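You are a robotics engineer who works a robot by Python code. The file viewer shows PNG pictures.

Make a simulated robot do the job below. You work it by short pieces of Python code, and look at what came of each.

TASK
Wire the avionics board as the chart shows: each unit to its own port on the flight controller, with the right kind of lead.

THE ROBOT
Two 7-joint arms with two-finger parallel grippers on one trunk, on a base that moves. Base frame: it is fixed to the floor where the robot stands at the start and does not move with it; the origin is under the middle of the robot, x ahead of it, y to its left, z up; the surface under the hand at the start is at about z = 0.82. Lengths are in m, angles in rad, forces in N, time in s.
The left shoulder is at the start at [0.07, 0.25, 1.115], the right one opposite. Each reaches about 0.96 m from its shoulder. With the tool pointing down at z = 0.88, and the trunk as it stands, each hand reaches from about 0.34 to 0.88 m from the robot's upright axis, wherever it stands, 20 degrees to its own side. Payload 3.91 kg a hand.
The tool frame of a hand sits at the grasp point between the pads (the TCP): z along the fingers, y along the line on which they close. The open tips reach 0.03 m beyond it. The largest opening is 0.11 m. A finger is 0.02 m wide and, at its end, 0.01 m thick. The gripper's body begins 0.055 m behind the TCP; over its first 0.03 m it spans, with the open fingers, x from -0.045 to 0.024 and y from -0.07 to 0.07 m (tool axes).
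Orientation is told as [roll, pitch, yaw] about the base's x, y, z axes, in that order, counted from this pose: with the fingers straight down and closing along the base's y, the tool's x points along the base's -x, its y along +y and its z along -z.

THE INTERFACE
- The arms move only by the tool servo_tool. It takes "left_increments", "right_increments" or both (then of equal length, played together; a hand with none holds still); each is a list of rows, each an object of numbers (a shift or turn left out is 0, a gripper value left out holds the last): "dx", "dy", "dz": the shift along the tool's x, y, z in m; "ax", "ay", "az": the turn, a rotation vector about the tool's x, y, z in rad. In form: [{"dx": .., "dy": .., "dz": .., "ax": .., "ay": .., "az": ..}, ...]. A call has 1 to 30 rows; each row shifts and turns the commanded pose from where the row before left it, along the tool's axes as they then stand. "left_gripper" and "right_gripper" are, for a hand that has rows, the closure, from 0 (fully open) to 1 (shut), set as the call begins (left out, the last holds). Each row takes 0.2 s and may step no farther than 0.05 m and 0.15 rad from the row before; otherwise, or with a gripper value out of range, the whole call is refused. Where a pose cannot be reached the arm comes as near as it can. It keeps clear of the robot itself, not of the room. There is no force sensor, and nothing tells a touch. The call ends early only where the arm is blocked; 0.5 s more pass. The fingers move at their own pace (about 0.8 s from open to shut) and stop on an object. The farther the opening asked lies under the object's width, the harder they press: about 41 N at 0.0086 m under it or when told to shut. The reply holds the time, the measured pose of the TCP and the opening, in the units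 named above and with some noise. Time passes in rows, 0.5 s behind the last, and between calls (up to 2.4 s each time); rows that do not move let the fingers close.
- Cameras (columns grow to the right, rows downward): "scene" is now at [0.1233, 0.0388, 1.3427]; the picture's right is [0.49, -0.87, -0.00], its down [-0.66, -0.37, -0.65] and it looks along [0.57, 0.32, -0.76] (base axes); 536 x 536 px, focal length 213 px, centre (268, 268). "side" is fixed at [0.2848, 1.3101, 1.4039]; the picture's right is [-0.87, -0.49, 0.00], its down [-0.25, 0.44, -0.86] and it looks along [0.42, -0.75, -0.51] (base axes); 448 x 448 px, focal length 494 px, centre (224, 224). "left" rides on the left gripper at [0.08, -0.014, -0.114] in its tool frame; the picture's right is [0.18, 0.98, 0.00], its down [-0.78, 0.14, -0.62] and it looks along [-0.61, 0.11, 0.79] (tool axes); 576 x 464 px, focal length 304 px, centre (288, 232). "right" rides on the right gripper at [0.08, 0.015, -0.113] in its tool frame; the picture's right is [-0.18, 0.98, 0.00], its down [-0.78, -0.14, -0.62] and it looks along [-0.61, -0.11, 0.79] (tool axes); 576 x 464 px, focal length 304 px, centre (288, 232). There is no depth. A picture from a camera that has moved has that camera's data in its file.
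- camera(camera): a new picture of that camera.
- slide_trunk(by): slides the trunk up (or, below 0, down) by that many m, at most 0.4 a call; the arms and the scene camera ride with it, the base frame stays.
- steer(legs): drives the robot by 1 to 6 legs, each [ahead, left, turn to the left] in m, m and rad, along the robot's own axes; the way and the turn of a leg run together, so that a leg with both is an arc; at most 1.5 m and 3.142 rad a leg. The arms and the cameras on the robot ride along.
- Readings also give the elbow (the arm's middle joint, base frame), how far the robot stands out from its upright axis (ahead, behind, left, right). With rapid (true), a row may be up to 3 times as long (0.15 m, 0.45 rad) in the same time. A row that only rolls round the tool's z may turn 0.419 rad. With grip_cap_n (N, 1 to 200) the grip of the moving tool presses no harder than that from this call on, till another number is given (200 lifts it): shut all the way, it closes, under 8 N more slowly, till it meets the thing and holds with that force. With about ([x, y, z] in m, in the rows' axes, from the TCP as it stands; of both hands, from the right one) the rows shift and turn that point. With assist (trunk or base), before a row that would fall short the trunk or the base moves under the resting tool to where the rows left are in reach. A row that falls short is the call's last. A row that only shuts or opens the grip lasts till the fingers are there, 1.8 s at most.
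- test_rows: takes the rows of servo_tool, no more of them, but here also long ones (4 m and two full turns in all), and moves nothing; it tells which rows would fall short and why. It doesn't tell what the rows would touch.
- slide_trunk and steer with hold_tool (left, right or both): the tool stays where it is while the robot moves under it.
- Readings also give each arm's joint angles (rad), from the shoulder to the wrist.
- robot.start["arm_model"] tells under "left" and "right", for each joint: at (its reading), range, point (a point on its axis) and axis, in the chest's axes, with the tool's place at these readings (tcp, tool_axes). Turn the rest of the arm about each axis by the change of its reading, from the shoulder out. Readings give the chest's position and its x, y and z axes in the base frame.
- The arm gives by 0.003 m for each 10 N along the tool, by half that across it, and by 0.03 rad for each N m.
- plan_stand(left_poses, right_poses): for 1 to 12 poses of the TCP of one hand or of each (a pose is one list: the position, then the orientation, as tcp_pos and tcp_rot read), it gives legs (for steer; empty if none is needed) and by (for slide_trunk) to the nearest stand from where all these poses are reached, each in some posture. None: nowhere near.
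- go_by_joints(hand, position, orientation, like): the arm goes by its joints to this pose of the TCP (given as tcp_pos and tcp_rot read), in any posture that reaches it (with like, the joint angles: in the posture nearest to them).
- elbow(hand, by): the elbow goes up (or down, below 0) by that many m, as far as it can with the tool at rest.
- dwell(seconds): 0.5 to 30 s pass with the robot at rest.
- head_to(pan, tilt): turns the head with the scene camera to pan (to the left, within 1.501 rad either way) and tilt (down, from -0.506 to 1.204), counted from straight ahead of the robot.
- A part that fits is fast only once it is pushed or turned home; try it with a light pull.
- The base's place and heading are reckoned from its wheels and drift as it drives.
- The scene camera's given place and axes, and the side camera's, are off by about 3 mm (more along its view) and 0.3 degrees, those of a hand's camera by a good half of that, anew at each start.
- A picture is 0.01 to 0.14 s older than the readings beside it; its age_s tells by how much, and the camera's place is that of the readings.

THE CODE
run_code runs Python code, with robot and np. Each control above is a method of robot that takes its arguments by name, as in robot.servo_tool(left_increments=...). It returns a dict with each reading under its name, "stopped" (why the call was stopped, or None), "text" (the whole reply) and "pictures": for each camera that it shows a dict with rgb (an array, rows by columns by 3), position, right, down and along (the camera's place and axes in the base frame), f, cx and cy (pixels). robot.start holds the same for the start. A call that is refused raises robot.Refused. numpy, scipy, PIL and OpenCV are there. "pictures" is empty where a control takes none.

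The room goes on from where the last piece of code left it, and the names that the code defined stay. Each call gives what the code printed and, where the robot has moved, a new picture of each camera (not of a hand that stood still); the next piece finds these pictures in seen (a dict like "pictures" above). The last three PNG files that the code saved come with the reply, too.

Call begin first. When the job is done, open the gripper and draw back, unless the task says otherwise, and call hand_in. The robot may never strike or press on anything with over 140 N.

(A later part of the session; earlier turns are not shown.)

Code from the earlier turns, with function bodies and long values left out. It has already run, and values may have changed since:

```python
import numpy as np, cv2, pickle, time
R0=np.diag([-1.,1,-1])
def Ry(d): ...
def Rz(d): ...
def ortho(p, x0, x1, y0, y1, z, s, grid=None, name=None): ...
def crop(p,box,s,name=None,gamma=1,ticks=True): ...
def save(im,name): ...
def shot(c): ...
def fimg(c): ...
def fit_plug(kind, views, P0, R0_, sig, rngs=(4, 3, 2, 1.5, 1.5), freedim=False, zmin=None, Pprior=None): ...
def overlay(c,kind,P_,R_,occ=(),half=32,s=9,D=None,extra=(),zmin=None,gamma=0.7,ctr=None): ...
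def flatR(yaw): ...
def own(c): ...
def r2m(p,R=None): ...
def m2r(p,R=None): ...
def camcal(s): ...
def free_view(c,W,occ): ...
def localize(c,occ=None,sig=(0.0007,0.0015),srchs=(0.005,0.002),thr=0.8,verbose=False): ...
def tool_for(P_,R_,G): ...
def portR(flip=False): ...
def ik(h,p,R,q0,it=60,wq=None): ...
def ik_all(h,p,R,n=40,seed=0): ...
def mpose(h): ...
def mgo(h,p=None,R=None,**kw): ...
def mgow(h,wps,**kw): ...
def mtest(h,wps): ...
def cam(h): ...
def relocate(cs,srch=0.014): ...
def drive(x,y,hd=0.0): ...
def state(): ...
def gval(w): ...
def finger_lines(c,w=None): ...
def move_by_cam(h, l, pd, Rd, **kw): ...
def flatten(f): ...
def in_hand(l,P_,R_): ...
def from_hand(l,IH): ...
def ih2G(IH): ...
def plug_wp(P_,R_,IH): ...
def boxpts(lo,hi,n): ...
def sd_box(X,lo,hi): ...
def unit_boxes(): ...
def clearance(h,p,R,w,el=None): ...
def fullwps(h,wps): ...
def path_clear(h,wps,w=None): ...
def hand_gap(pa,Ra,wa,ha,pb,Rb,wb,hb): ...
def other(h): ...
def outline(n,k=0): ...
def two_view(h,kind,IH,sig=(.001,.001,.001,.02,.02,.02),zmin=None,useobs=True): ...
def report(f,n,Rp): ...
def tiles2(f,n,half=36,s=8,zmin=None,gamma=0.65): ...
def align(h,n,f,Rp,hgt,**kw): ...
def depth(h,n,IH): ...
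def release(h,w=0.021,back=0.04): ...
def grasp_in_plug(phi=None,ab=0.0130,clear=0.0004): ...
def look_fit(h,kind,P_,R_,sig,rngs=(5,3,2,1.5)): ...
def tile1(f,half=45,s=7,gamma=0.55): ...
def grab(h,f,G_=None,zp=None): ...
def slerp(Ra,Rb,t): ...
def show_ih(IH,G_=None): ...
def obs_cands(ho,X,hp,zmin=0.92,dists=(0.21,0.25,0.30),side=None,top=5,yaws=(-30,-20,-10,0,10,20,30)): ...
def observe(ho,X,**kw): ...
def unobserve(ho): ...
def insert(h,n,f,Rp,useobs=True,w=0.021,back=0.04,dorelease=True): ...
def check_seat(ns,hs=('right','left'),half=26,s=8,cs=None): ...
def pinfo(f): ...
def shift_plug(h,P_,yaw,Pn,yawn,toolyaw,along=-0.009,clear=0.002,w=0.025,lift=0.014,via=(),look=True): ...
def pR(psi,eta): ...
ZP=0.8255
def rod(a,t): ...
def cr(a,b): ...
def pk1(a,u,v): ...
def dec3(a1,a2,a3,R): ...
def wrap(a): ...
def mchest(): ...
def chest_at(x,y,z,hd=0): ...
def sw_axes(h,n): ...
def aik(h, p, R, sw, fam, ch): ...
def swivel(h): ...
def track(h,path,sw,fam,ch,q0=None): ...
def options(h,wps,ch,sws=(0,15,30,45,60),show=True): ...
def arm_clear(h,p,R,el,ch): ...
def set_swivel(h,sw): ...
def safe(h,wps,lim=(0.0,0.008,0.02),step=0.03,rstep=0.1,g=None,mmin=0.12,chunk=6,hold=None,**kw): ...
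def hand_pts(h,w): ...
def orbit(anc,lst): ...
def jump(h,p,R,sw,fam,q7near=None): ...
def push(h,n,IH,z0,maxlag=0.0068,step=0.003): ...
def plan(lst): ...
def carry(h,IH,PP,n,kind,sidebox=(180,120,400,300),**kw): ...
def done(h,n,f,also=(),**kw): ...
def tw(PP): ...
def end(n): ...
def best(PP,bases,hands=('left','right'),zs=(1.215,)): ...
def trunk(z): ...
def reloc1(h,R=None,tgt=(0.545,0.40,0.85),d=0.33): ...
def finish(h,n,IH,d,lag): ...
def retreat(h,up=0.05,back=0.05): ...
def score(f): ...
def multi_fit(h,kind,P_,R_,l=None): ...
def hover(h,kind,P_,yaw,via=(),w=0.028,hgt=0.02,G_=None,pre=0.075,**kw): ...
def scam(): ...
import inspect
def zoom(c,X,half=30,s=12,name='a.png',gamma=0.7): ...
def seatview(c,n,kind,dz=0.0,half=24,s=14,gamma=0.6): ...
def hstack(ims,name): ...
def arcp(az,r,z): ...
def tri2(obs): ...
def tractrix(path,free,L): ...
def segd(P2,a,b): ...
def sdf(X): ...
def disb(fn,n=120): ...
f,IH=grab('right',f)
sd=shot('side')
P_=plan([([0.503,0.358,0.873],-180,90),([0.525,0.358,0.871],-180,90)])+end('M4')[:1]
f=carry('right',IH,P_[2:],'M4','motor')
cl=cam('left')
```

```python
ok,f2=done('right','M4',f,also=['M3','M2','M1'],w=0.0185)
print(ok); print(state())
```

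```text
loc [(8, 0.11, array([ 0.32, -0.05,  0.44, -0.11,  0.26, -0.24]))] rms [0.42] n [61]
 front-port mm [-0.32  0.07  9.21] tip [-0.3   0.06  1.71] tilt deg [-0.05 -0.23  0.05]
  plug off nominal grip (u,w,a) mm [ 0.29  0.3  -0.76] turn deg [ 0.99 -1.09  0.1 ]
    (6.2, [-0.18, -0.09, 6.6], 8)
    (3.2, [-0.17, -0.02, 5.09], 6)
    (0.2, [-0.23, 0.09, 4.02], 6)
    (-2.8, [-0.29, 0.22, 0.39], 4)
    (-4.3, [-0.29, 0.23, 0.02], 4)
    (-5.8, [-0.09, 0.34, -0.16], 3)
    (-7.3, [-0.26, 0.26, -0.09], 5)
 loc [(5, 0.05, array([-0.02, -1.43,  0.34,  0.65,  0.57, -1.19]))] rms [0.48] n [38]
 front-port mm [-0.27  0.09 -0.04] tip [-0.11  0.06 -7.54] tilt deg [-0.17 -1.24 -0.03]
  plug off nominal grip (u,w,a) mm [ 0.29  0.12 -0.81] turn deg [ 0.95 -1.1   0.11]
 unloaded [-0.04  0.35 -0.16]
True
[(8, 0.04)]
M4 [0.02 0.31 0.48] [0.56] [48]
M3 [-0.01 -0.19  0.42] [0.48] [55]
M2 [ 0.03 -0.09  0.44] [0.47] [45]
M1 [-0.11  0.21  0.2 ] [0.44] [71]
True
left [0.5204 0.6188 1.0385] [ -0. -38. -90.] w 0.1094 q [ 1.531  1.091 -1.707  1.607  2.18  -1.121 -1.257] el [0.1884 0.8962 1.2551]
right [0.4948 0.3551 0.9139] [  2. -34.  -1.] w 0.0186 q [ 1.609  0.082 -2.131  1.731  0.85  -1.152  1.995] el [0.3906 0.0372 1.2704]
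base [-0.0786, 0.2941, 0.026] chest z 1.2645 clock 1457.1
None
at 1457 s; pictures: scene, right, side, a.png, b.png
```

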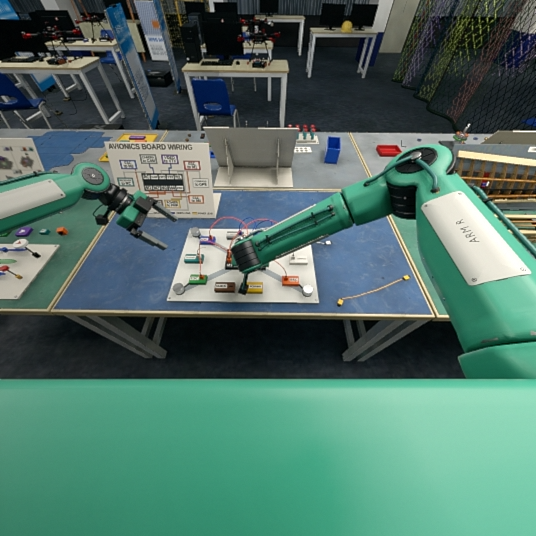

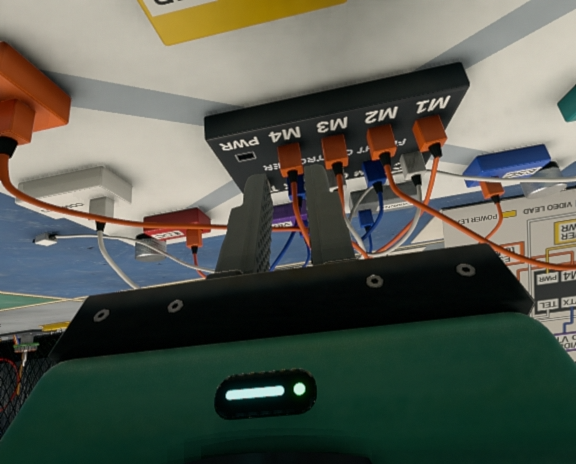

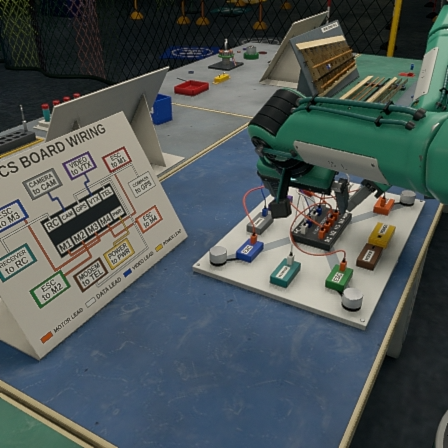

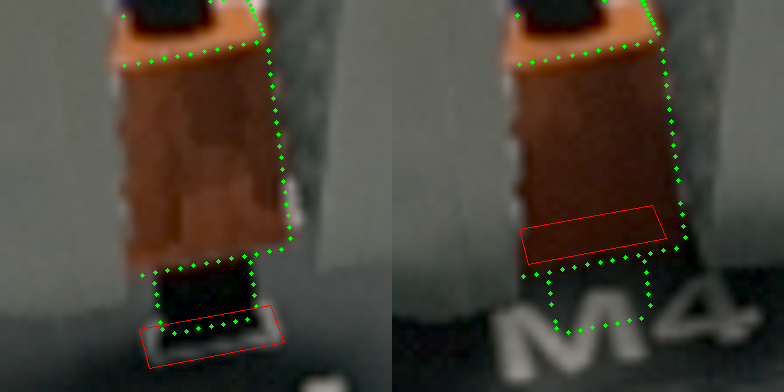

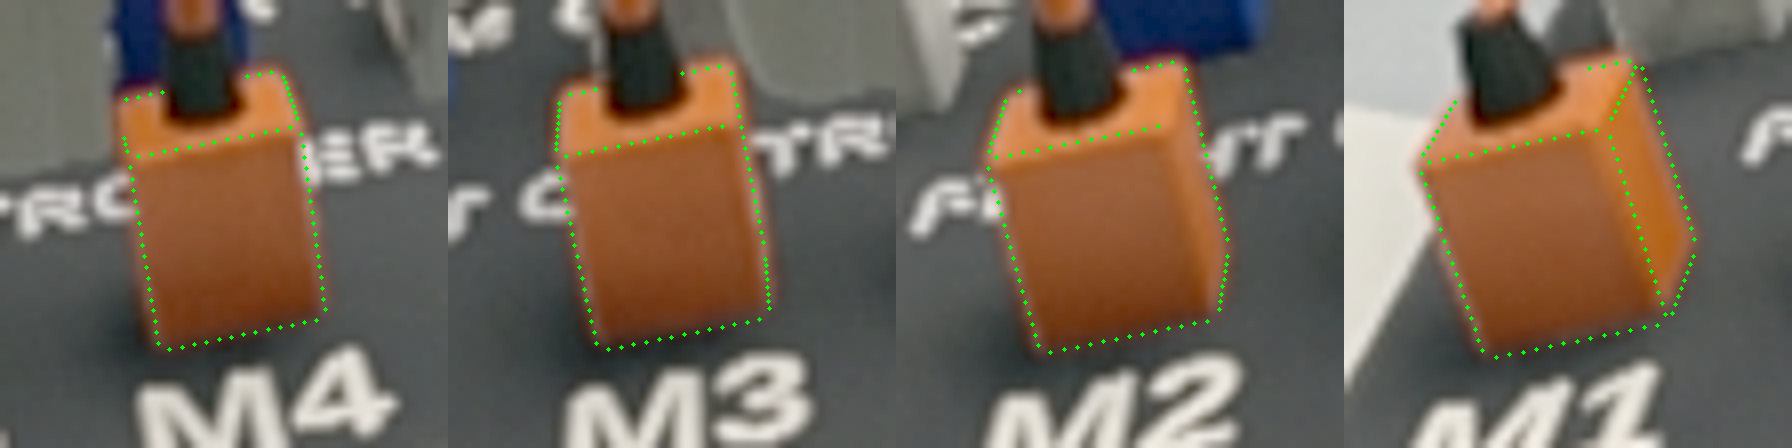

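```python
p,R=mpose('right')
safe('right',[(p+[-0.035,0,0.03],R),([0.44,0.33,1.03],Ry(-20)@R0)])
mgo('right',g=0)
cl=localize(cam('left')); crop(cl,(200,90,380,240),6,'a.png')
cr_=localize(cam('right')); crop(cr_,(130,40,400,250),4,'b.png')
```

```text
at 1460 s; pictures: scene, right, side, a.png, b.png
```

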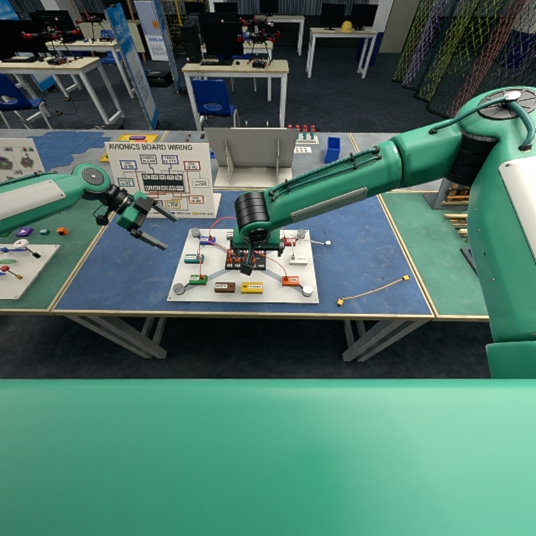

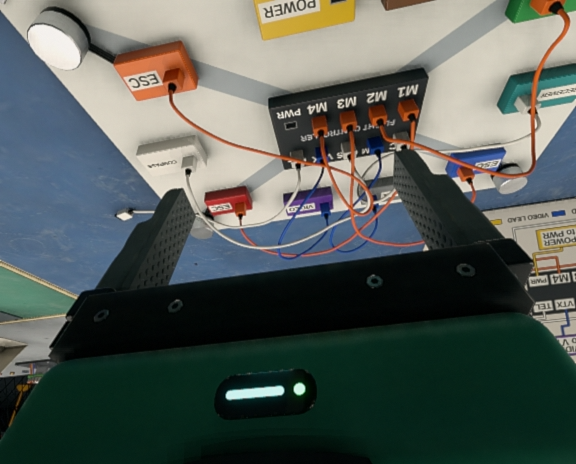

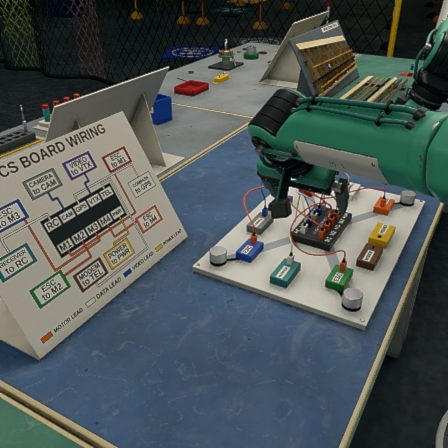

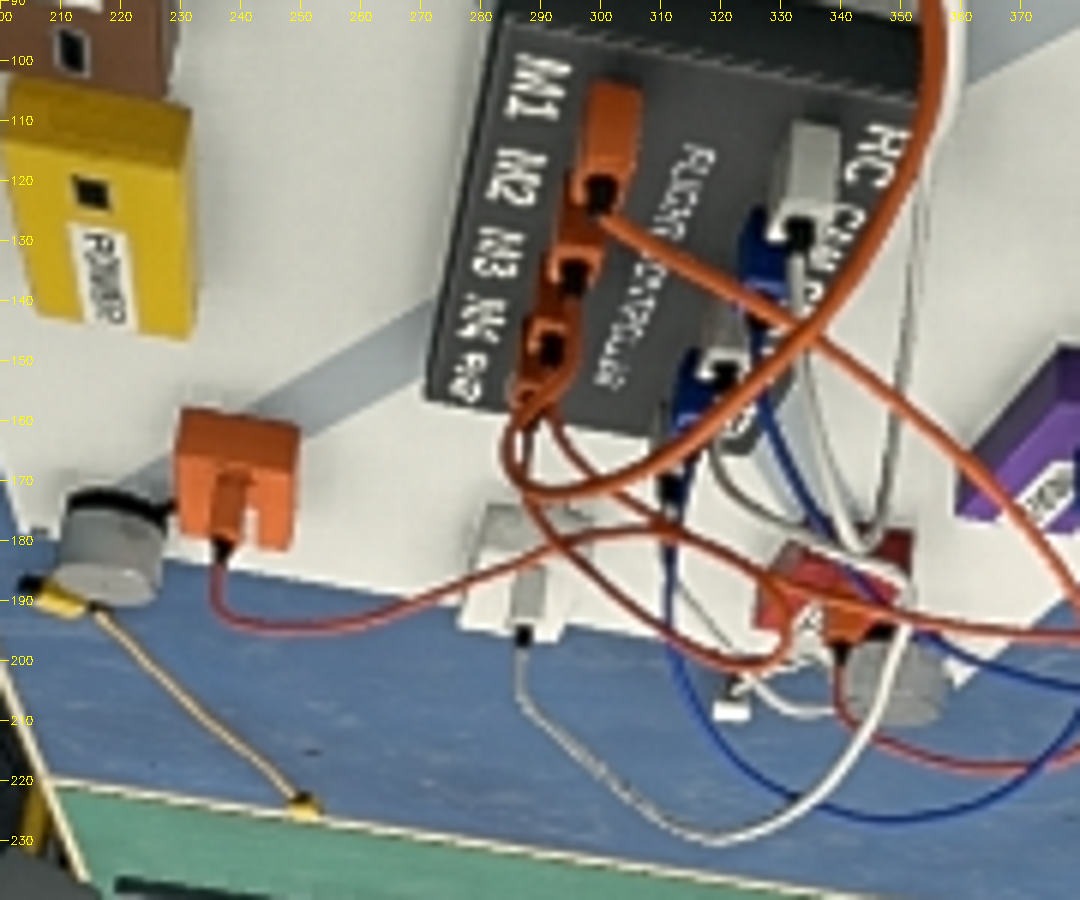

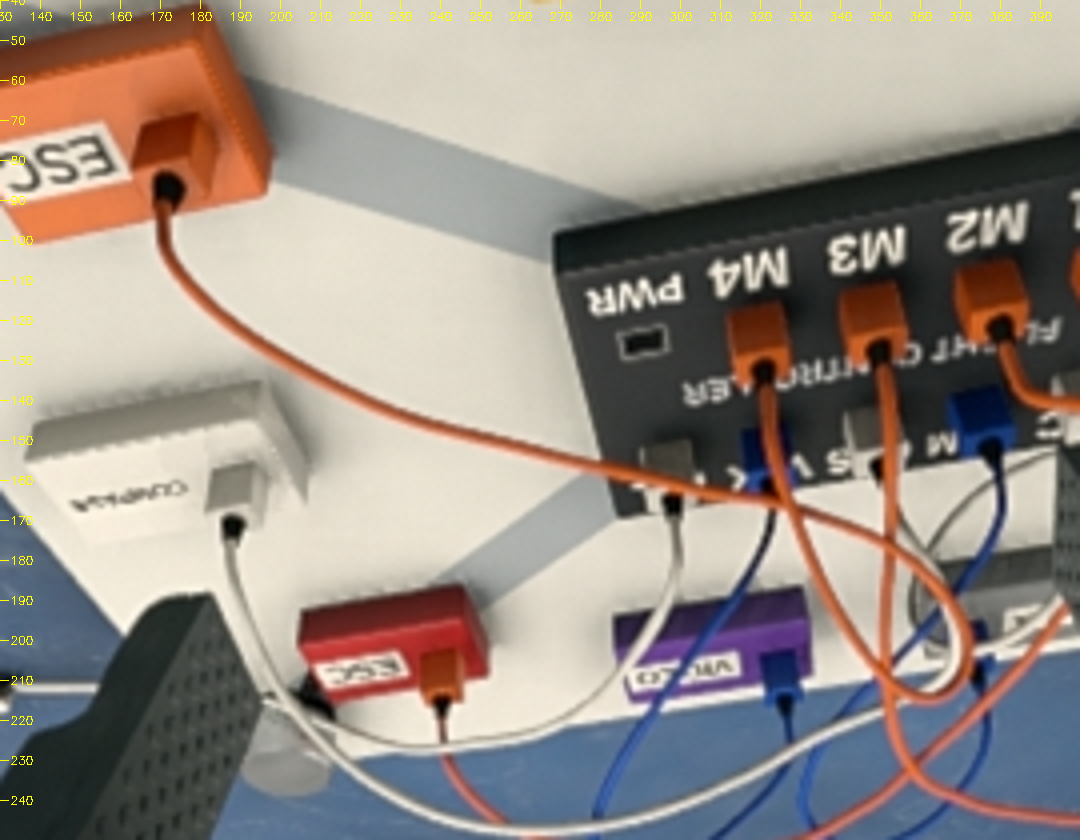

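```python
safe('right',[([0.44,0.20,1.10],Ry(-5)@R0),([0.44,0.0,1.12],Ry(5)@R0)])
safe('left',[([0.50,0.66,1.12],Rz(-60)@Ry(-10)@R0),([0.48,0.62,1.15],Ry(5)@R0)])
c=cam('right'); ortho(c,0.34,0.54,-0.26,0.12,0.8305,3000,0.01,'a.png')
YR=plan([([0.487,-0.222,ZP],-72,0),([0.48,-0.21,0.87],-75,10),([0.43,-0.16,0.89],-110,50),([0.385,-0.13,0.89],-140,90)])
print('right pick'); best(YR,[(-0.14,0.3),(-0.14,0.2),(-0.14,0.1),(-0.14,0.0),(-0.1,0.2),(-0.1,0.3)],hands=('right',),zs=(1.27,))
YH=plan([([0.385,-0.13,0.89],-140,90),([0.385,-0.13,0.98],-140,90)])
print('right hold'); best(YH,[(-0.14,y) for y in (0.3,0.2,0.1,0.0,-0.05,-0.1)],hands=('right',),zs=(1.27,))
YL=plan([([0.372,0.06,ZP],140,0),([0.375,0.058,0.87],140,10),([0.385,0.05,0.90],140,50),([0.385,0.045,0.90],140,90),([0.385,0.045,0.98],140,90)])
print('left pick'); best(YL,[(x,y) for x in (-0.14,-0.1) for y in (0.1,0.0,-0.05,-0.1,-0.15)],hands=('left',),zs=(1.27,))
```

```text
right pick
(-0.14, 0.3) 1.27 right  | m 0.20 j5 fam 1 sw 15 q6 0.56 ez 1.16 n1 | m 0.46 j6 fam -1 sw 15 q6 0.56 ez 1.16 n2
(-0.14, 0.2) 1.27 right  | m 0.33 j6 fam -1 sw 15 q6 0.54 ez 1.16 n2
(-0.14, 0.1) 1.27 right  | m 0.24 j6 fam -1 sw 15 q6 0.62 ez 1.16 n2
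(-0.14, 0.0) 1.27 right  | m 0.20 j3 fam -1 sw 30 q6 0.60 ez 1.20 n2
(-0.1, 0.2) 1.27 right  | m 0.27 j6 fam -1 sw 15 q6 0.55 ez 1.16 n2
(-0.1, 0.3) 1.27 right  | m 0.16 j5 fam 1 sw 15 q6 0.56 ez 1.16 n1 | m 0.41 j6 fam -1 sw 15 q6 0.56 ez 1.16 n2
right hold
(-0.14, 0.3) 1.27 right  | m 0.27 j1 fam 1 sw 45 q6 0.14 ez 1.36 n4 | m 0.53 j4 fam -1 sw 0 q6 0.78 ez 1.17 n4
(-0.14, 0.2) 1.27 right  | m 0.17 j2 fam 1 sw 60 q6 0.09 ez 1.41 n1 | m 0.37 j4 fam -1 sw 0 q6 0.75 ez 1.16 n2
(-0.14, 0.1) 1.27 right  | m 0.28 j7 fam 1 sw 0 q6 0.79 ez 1.16 n2 | m 0.28 j4 fam -1 sw 0 q6 0.79 ez 1.16 n2
(-0.14, 0.0) 1.27 right  | m 0.27 j4 fam 1 sw 0 q6 0.89 ez 1.16 n3 | m 0.27 j4 fam -1 sw 0 q6 0.89 ez 1.16 n3
(-0.14, -0.05) 1.27 right  | m 0.30 j4 fam 1 sw 0 q6 0.94 ez 1.16 n3 | m 0.30 j4 fam -1 sw 0 q6 0.94 ez 1.16 n3
(-0.14, -0.1) 1.27 right  | m 0.34 j4 fam 1 sw 0 q6 0.98 ez 1.16 n3 | m 0.34 j4 fam -1 sw 0 q6 0.98 ez 1.16 n3
left pick
(-0.14, 0.0) 1.27 left  | m 0.09 j6 fam -1 sw 30 q6 0.71 ez 1.16 n0
(-0.14, -0.05) 1.27 left  | m 0.12 j6 fam -1 sw 30 q6 0.66 ez 1.17 n0
(-0.14, -0.1) 1.27 left  | m 0.15 j6 fam -1 sw 30 q6 0.59 ez 1.18 n1
(-0.14, -0.15) 1.27 left  | m 0.08 j3 fam -1 sw 30 q6 0.51 ez 1.18 n0
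(-0.1, 0.0) 1.27 left  | m 0.15 j7 fam 1 sw 30 q6 0.78 ez 1.18 n1 | m 0.17 j6 fam -1 sw 30 q6 0.78 ez 1.18 n1
(-0.1, -0.05) 1.27 left  | m 0.14 j5 fam 1 sw 30 q6 0.73 ez 1.18 n1 | m 0.18 j4 fam -1 sw 30 q6 0.73 ez 1.18 n1
(-0.1, -0.1) 1.27 left  | m 0.13 j5 fam 1 sw 30 q6 0.65 ez 1.19 n1 | m 0.14 j3 fam -1 sw 30 q6 0.65 ez 1.19 n1
(-0.1, -0.15) 1.27 left  | m 0.07 j6 fam 1 sw 15 q6 0.70 ez 1.15 n0 | m 0.07 j6 fam -1 sw 15 q6 0.70 ez 1.15 n0
at 1472 s; pictures: scene, right, left, side, a.png
```

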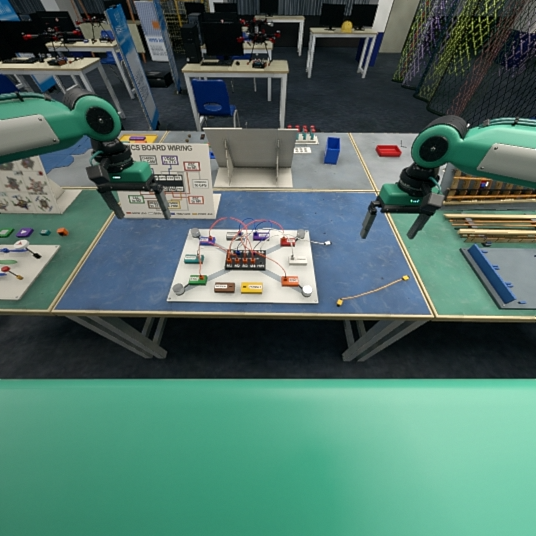

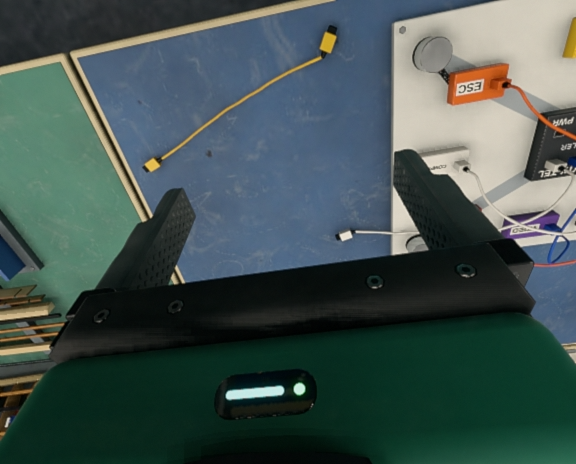

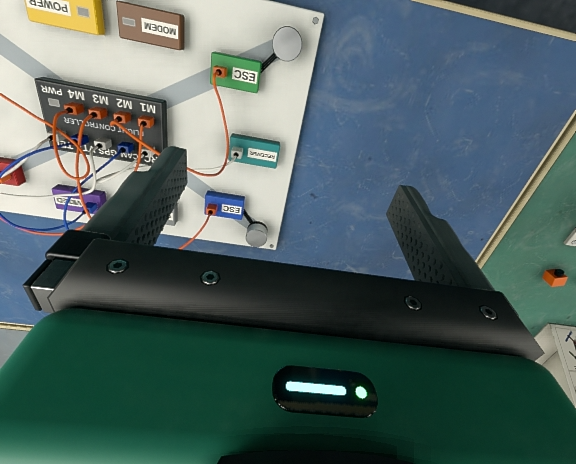

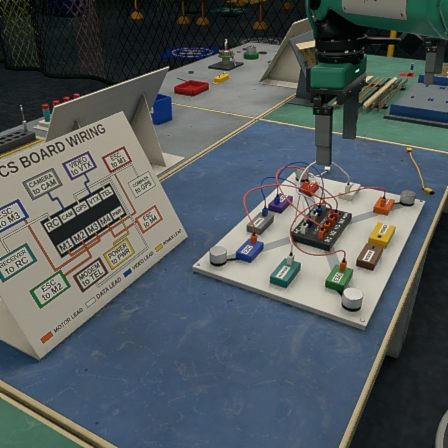

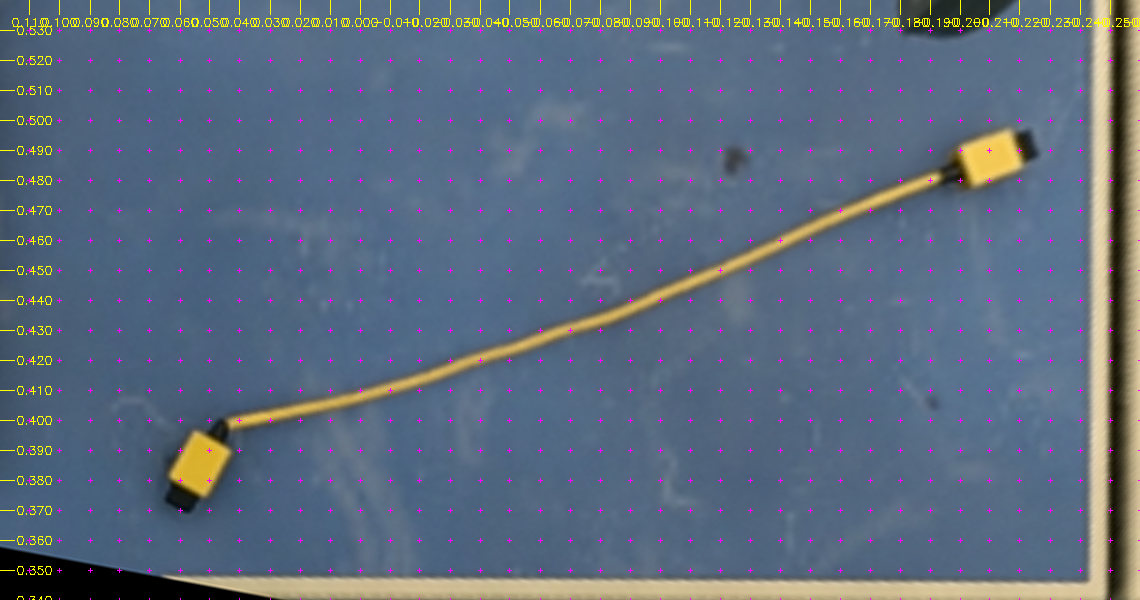

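```python
YR=plan([([0.4905,-0.2195,ZP],-70,0),([0.483,-0.208,0.87],-75,10),([0.435,-0.16,0.89],-110,50),([0.40,-0.13,0.89],-140,90),([0.40,-0.13,0.98],-140,90)])
YL=plan([([0.378,0.0575,ZP],150,0),([0.381,0.056,0.87],150,10),([0.395,0.05,0.90],148,50),([0.40,0.045,0.90],145,90),([0.40,0.045,0.98],145,90)])
BS=[(x,y) for x in (-0.12,-0.10,-0.08) for y in (0.06,0.03,0.0,-0.03)]
print('right'); best(YR,BS,hands=('right',),zs=(1.27,))
print('left'); best(YL,BS,hands=('left',),zs=(1.27,))
YR2=plan([([0.40,0.31,0.98],-140,90),([0.46,0.329,0.94],-180,90),([0.503,0.329,0.873],-180,90)])+end('PWR')
YL2=plan([([0.40,0.485,0.98],145,90),([0.45,0.475,0.94],145,90),([0.48,0.465,0.905],145,90),([0.46,0.43,0.92],170,90),([0.43,0.382,0.90],180,90)])+end('POWER')
print('insert'); best(YR2,[(-0.1,0.44),(-0.12,0.44)],hands=('right',),zs=(1.27,)); best(YL2,[(-0.1,0.44),(-0.12,0.44)],hands=('left',),zs=(1.27,))
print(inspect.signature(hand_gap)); disb(hand_gap)
```

```text
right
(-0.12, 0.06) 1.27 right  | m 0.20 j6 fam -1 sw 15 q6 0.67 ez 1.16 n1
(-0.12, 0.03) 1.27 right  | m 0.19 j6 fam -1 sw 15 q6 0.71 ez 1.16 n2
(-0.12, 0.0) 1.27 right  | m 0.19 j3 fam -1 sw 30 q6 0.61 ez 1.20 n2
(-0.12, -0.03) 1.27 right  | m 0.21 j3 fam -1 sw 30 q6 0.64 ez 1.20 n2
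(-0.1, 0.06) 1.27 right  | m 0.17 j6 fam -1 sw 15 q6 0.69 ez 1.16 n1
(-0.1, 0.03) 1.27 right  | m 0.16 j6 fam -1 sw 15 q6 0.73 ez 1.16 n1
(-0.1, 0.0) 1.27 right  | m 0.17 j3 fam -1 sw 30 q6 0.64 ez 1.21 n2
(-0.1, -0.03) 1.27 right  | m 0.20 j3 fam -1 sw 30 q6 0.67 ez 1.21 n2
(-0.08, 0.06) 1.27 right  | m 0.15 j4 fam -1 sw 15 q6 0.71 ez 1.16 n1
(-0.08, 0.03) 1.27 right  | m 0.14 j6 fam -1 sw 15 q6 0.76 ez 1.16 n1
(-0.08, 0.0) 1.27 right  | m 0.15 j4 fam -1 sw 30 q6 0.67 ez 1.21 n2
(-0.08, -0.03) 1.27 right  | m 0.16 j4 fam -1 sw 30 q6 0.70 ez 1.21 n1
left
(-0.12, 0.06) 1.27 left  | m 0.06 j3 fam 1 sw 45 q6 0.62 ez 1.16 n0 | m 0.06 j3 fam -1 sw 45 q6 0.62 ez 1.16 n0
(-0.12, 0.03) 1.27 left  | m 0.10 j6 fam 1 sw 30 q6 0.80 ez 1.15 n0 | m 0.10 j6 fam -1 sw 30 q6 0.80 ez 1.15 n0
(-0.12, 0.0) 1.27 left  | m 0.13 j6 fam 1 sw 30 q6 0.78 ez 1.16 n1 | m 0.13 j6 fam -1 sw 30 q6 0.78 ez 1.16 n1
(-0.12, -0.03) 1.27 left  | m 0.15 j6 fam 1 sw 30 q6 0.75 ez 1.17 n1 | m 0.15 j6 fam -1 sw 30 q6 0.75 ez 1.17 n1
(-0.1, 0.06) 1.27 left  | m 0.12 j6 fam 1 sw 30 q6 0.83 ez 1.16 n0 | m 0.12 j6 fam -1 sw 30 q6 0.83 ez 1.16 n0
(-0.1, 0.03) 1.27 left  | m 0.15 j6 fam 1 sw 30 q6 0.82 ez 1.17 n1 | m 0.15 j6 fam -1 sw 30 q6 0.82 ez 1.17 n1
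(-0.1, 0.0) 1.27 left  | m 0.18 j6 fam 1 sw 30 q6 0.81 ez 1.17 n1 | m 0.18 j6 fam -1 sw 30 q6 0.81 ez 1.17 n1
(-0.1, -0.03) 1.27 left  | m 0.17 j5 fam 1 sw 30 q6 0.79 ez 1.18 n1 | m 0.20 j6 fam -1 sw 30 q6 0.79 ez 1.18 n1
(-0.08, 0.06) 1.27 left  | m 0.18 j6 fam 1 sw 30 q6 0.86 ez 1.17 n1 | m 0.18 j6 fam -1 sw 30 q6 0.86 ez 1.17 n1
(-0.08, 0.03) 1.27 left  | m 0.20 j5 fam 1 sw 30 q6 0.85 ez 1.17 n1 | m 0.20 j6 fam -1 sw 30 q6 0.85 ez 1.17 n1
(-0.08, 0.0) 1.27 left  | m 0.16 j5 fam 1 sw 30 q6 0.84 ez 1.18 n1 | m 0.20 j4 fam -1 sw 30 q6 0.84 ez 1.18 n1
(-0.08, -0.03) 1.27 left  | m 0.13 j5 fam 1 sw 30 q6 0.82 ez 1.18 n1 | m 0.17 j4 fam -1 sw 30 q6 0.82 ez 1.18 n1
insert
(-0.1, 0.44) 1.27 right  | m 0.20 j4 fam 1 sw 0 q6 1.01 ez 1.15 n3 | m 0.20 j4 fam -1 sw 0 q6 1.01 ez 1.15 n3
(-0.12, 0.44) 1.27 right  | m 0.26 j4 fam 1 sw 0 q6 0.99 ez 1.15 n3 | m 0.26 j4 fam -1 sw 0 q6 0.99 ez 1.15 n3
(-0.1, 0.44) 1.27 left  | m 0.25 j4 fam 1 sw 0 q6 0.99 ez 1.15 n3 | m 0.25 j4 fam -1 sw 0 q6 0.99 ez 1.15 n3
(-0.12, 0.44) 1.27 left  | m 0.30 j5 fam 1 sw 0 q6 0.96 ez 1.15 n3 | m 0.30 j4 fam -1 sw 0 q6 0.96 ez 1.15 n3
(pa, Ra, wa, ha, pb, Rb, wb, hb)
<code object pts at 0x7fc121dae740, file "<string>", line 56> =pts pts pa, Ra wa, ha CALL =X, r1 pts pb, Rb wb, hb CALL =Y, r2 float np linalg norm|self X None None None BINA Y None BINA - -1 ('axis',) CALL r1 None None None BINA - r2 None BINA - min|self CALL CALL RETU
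at 1472 s; pictures: none, as the robot has not moved
```

```python
def gap(pr,pl): 
    (a,Ra),(b,Rb)=tw([pr])[0],tw([pl])[0]
    return round(hand_gap(a,Ra,0.013,'right',b,Rb,0.028,'left'),3)
print([gap(YR[3],q) for q in YL], gap(YR[4],YL[4]))
print([[gap(a,b) for b in YL2[:3]] for a in YR2])
# left forearm vs right hand
a,Ra=tw([YR[3]])[0]
rp=np.array([a-d*Ra[:,2]+s*Ra[:,1]+t*Ra[:,0] for d in (-0.03,0.06,0.1,0.15,0.19) for s in ((-0.07,0,0.07) if 0.05<d<0.12 else (0,)) for t in ((-0.045,0.024) if d>0 else (0,))])
b,Rb=tw([YL[0]])[0]; wr=b-0.19*Rb[:,2]; el=np.array([0.28,0.15,1.17]); print(wr)
print(min(np.linalg.norm(rp-(wr+t*(el-wr)),axis=1).min() for t in np.linspace(0,1,20)))
```

```text
[0.077, 0.078, 0.094, 0.108, 0.133] 0.108
[[0.108, 0.115, 0.106], [0.065, 0.045, 0.041], [0.071, 0.059, 0.035], [0.083, 0.059, 0.044], [0.089, 0.058, 0.048]]
[ 0.5412 -0.0367  0.9554]
0.16326225870151242
at 1472 s; pictures: none, as the robot has not moved
```

```python
drive(-0.10,-0.02)
safe('left',[([0.47,0.33,1.14],Ry(5)@R0)])
relocate([cam('left')],srch=0.016)
set_swivel('right',25)
options('right',tw(YR),mchest())
f=hover('right','power',np.array([0.4905,-0.2195,ZP]),-70,via=[([0.45,-0.24,1.06],Rz(55)@Ry(22)@R0),([0.475,-0.19,0.98],Rz(108)@Ry(48)@R0)])
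save(tile1(f,60,7),'a.png'); print(state(), swivel('right'))
```

```text
None [-0.0984, -0.0244, 0.024]
(19, 0.03, array([ 2.24,  1.2 , -0.41, -2.29, -0.55,  0.63]), ['CAMERA', 'FC', 'MODEM', 'POWER', 'RECEIVER', 'green', 'orange', 'red'])
WOFF {'d': array([ 0.0044, -0.0114,  0.0001]), 'yaw': np.float64(-1.129353839052012)}
   right margin 0.19 j3 fam -1 sw 30 |q6|min 0.66 elbow z 1.205 [ 1.44  0.13 -2.28  1.47  1.08 -1.72 -0.37] [ 1.96  0.71 -2.35  2.3   0.71 -0.68  1.33]
   right margin 0.14 j6 fam -1 sw 15 |q6|min 0.80 elbow z 1.155 [ 1.3   0.23 -2.06  1.47  0.87 -1.87 -0.48] [ 1.69  0.85 -2.04  2.3   0.81 -0.86  1.07]
   right margin 0.02 j6 fam -1 sw 0 |q6|min 0.94 elbow z 1.102 [ 1.14  0.29 -1.82  1.47  0.63 -1.99 -0.62] [ 1.35  0.91 -1.65  2.3   0.84 -1.04  0.86]
 loc (0, 0) score 97 P [ 0.4921 -0.2197  0.8255] yaw -70.7 pitch 0.6 roll -0.2 [0.38] [104]
left [0.4718 0.3339 1.1393] [0. 5. 0.] w 0.1094 q [ 1.965  0.988 -1.941  1.731  1.831 -1.569  0.693] el [0.1845 0.5527 1.3497]
right [ 0.4798 -0.1874  0.8654] [ -0.  55. 110.] w 0.0279 q [ 1.538  0.103 -2.36   1.522  1.183 -1.669 -0.326] el [ 0.3672 -0.2969  1.2399]
base [-0.0984, -0.0242, 0.024] chest z 1.2681 clock 1486.1
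None 36.13169252479909
at 1486 s; pictures: scene, right, left, side, a.png
```

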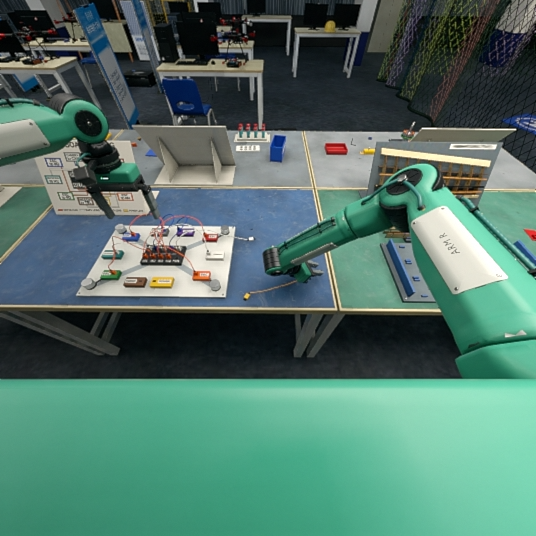

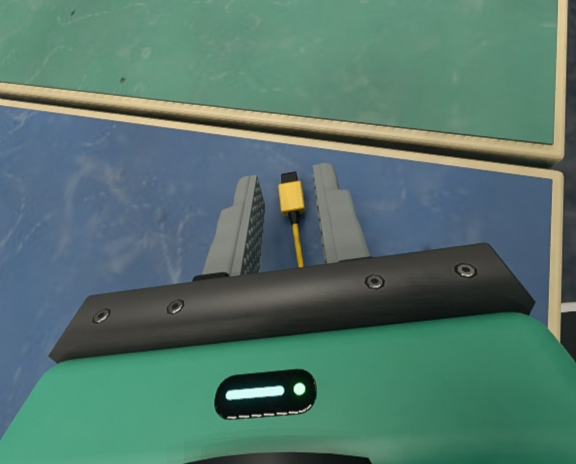

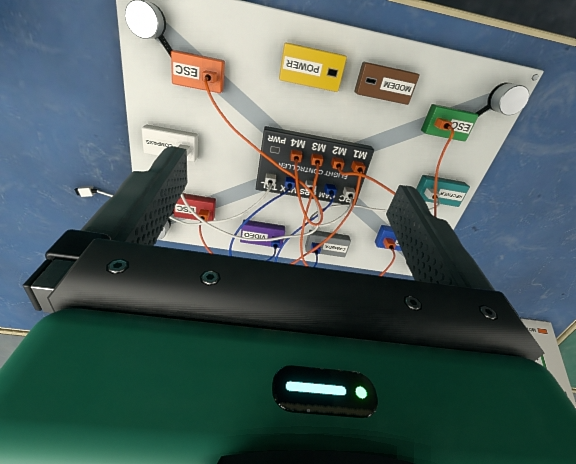

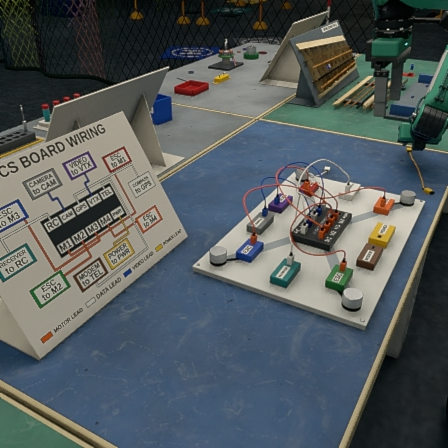

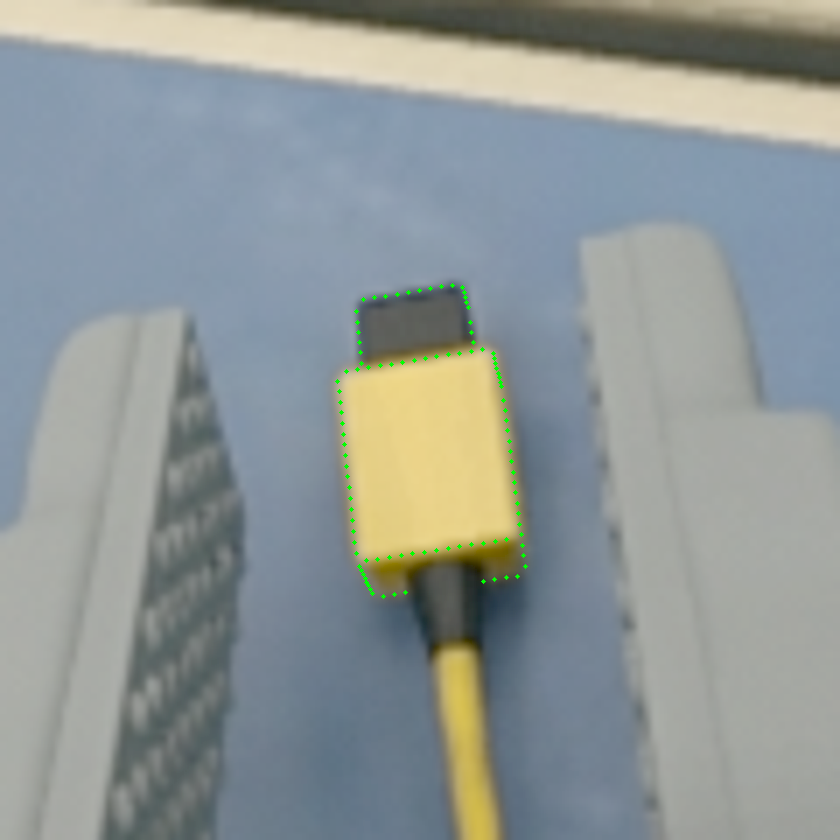

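```python
f,IHR=grab('right',f)
safe('right',[plug_wp(p,R,IHR) for p,R in YR[1:4]],step=0.02)
safe('left',[([0.44,0.14,1.10],Ry(15)@R0)])
c=cam('left'); ortho(c,0.33,0.53,-0.16,0.14,0.8305,3500,0.01,'b.png'); print(state())
```

```text
loc (0, 0, array([0., 0., 0.])) P [ 0.4921 -0.2198  0.8255] yaw -70.9 pitch 0.3 roll 0.1 [0.4] [105]
 at grasp off mm [ 0.09  0.05 -0.05]
 width 0.0126
 loc (0, 0, array([0., 0., 0.])) P [ 0.4922 -0.2197  0.8255] yaw -70.9 pitch 0.5 roll -0.0 [0.21] [53]
  plug off nominal grip (u,w,a) mm [-0.13 -0.06 -0.15] turn deg [ 0.01  0.47 -0.16]
left [0.4404 0.1415 1.0983] [ 0. 15.  0.] w 0.1094 q [ 1.855  0.623 -1.904  1.745  1.998 -1.503  1.033] el [0.2918 0.4454 1.3547]
right [ 0.3844 -0.1426  0.9224] [  0. -35.  39.] w 0.0126 q [ 1.426  0.833 -2.     2.22   0.56  -0.848  1.114] el [ 0.2486 -0.5508  1.2153]
base [-0.0983, -0.0242, 0.024] chest z 1.264 clock 1501.2
None
at 1501 s; pictures: scene, right, left, side, a.png, b.png
```

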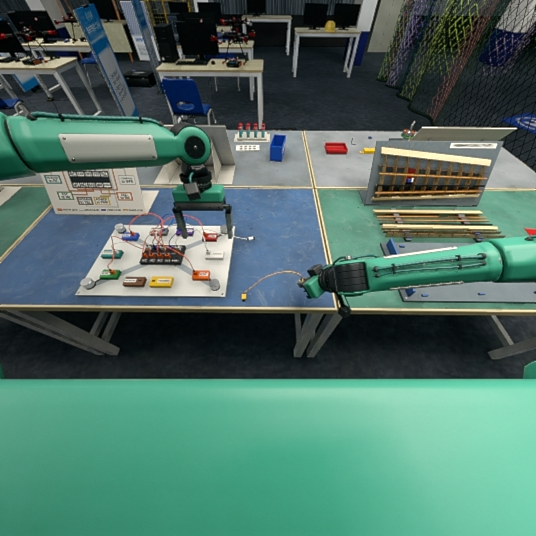

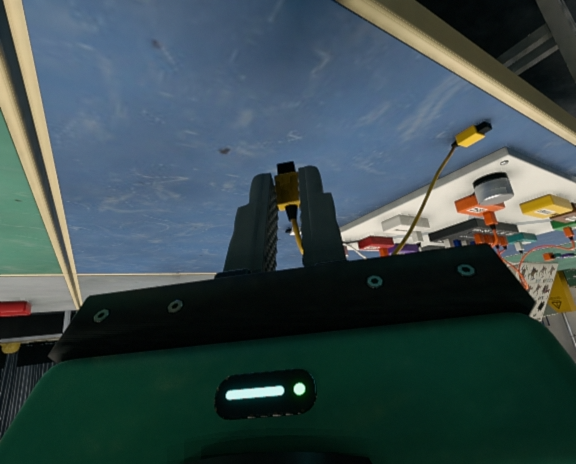

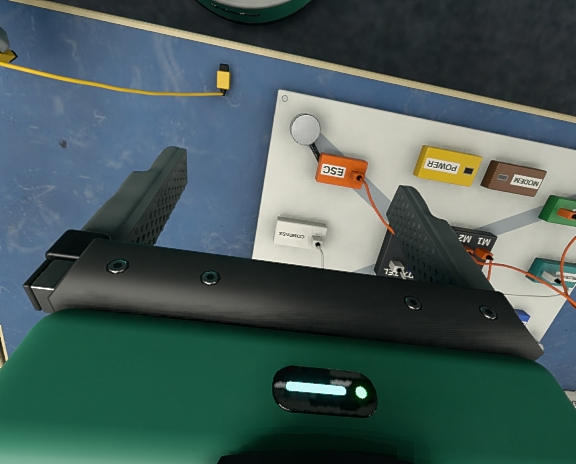

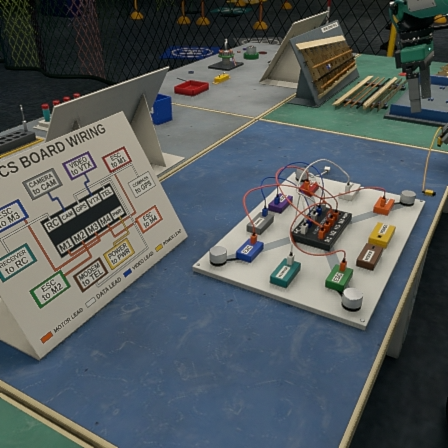

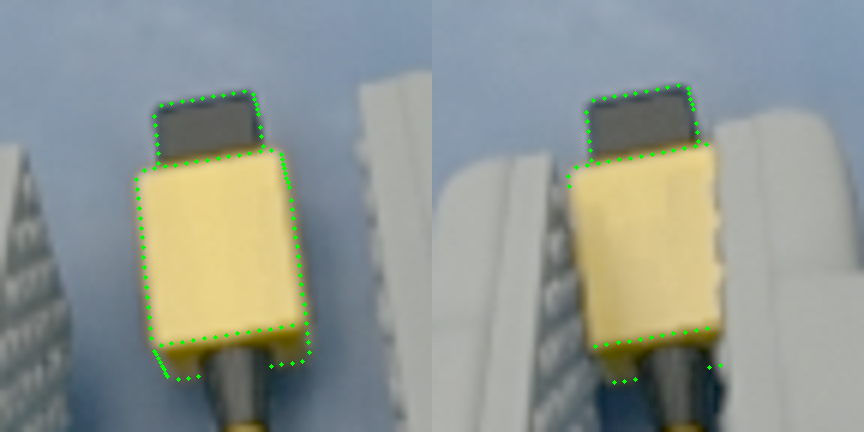

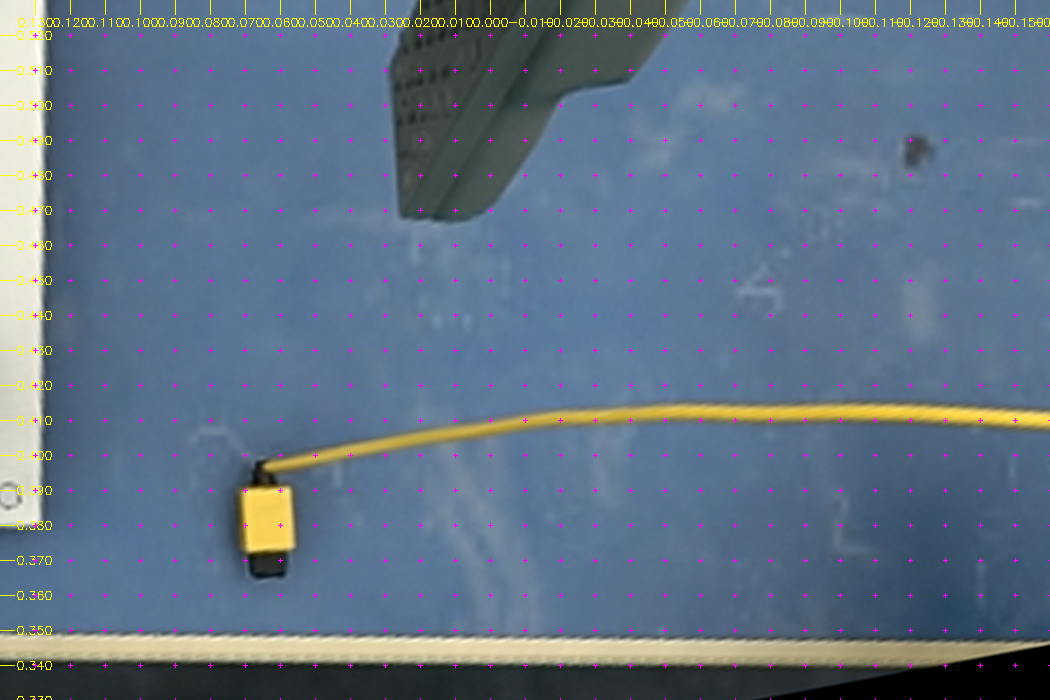

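```python
HP=plan([([0.46,-0.17,0.875],-140,90)])
safe('right',[plug_wp(p,R,IHR) for p,R in HP],step=0.012)
c=cam('left'); ortho(c,0.33,0.53,-0.16,0.14,0.8305,3500,0.01,'b.png'); print(state())
```

```text
left [0.4415 0.1399 1.0988] [ 0. 15.  0.] w 0.1094 q [ 1.855  0.625 -1.904  1.747  2.    -1.504  1.033] el [0.2917 0.4494 1.3506]
right [ 0.4437 -0.1823  0.9069] [ -0. -36.  40.] w 0.0126 q [ 1.494  0.859 -2.068  2.049  0.674 -0.654  0.97 ] el [ 0.2461 -0.5613  1.2342]
base [-0.0984, -0.0242, 0.024] chest z 1.2653 clock 1504.2
None
at 1504 s; pictures: scene, right, side, b.png
```

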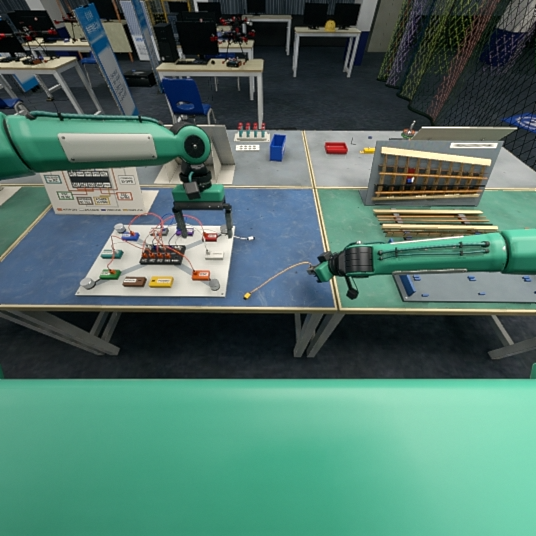

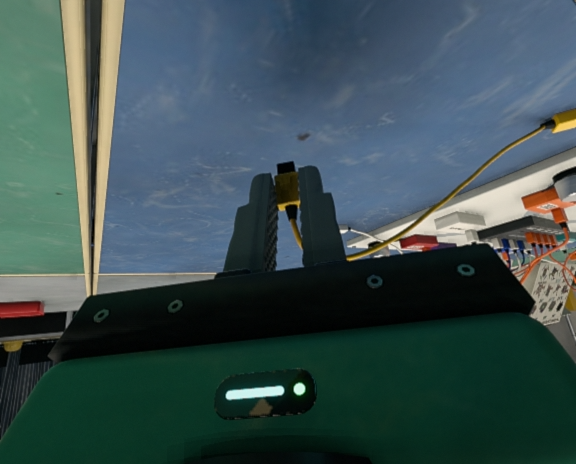

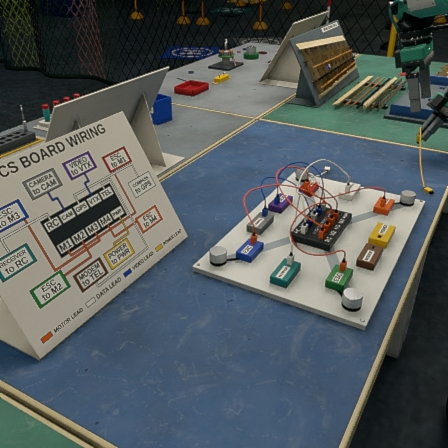

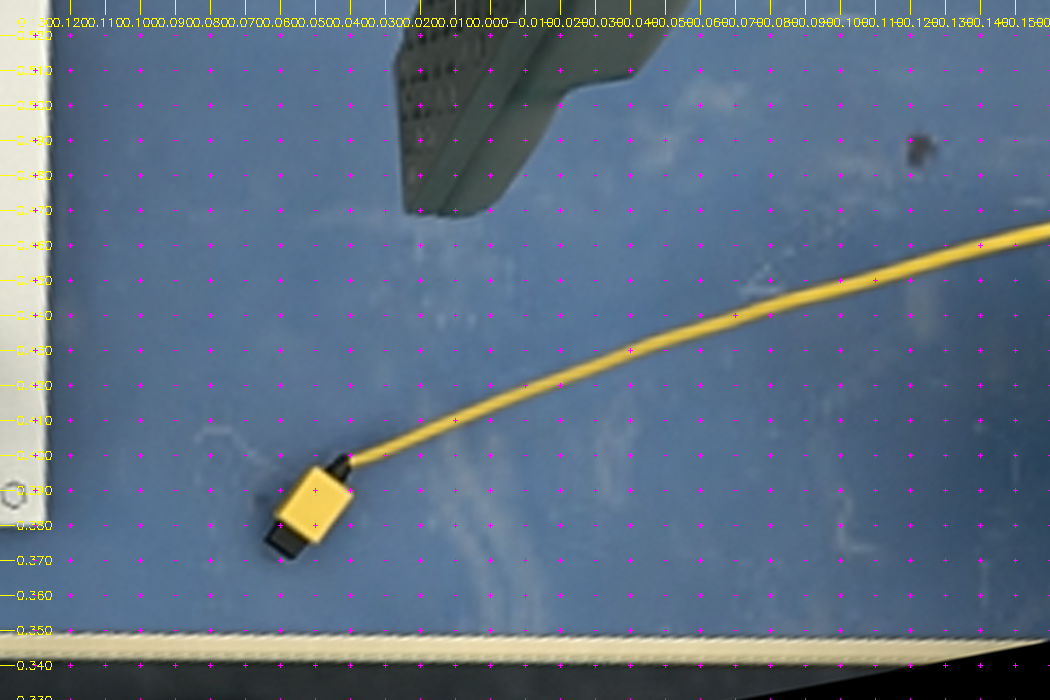

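```python
YL=plan([([0.379,0.056,ZP],142,0),([0.387,0.045,0.865],142,10),([0.40,0.03,0.885],142,50),([0.41,0.02,0.885],145,90)])
print([gap(HP[0],q) for q in YL])
options('left',tw(YL),mchest()); print(swivel('left'))
f=hover('left','power',np.array([0.379,0.056,ZP]),142,via=[([0.43,0.05,1.03],Rz(-30)@Ry(40)@R0)])
save(tile1(f,60,7),'a.png'); print(state(), swivel('left'))
```

```text
[0.075, 0.076, 0.095, 0.132]
   left margin 0.17 j6 fam -1 sw 30 |q6|min 0.79 elbow z 1.175 [ 1.37 -0.07 -2.24  0.97  2.1  -1.84  0.3 ] [ 1.7   0.44 -2.32  2.13  0.47 -0.82  1.66]
   left margin 0.16 j7 fam 1 sw 30 |q6|min 0.79 elbow z 1.175 [ 1.37 -0.07 -2.24  0.97 -1.04  1.84 -2.84] [ 1.7   0.44 -2.32  2.13 -2.67  0.82 -1.48]
   left margin 0.06 j6 fam 1 sw 15 |q6|min 0.93 elbow z 1.141 [ 1.27 -0.01 -2.01  0.97 -1.25  1.95 -2.79] [ 1.5   0.57 -2.08  2.13 -2.61  0.93 -1.75]
16.06717448361138
 loc (0, 0) score 102 P [0.3781 0.0566 0.8257] yaw 141.7 pitch 0.8 roll -1.0 [0.29] [104]
left [0.4042 0.0351 0.8666] [  0.  55. -38.] w 0.0282 q [ 1.44  -0.073 -2.285  1.033  2.173 -1.808  0.314] el [0.3598 0.1852 1.2028]
right [ 0.444  -0.1822  0.9067] [ -0. -36.  40.] w 0.0126 q [ 1.487  0.857 -2.068  2.046  0.667 -0.654  0.974] el [ 0.2449 -0.5603  1.2335]
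base [-0.0984, -0.0242, 0.024] chest z 1.2687 clock 1511.9
None 33.8509094171341
at 1512 s; pictures: scene, left, side, a.png
```

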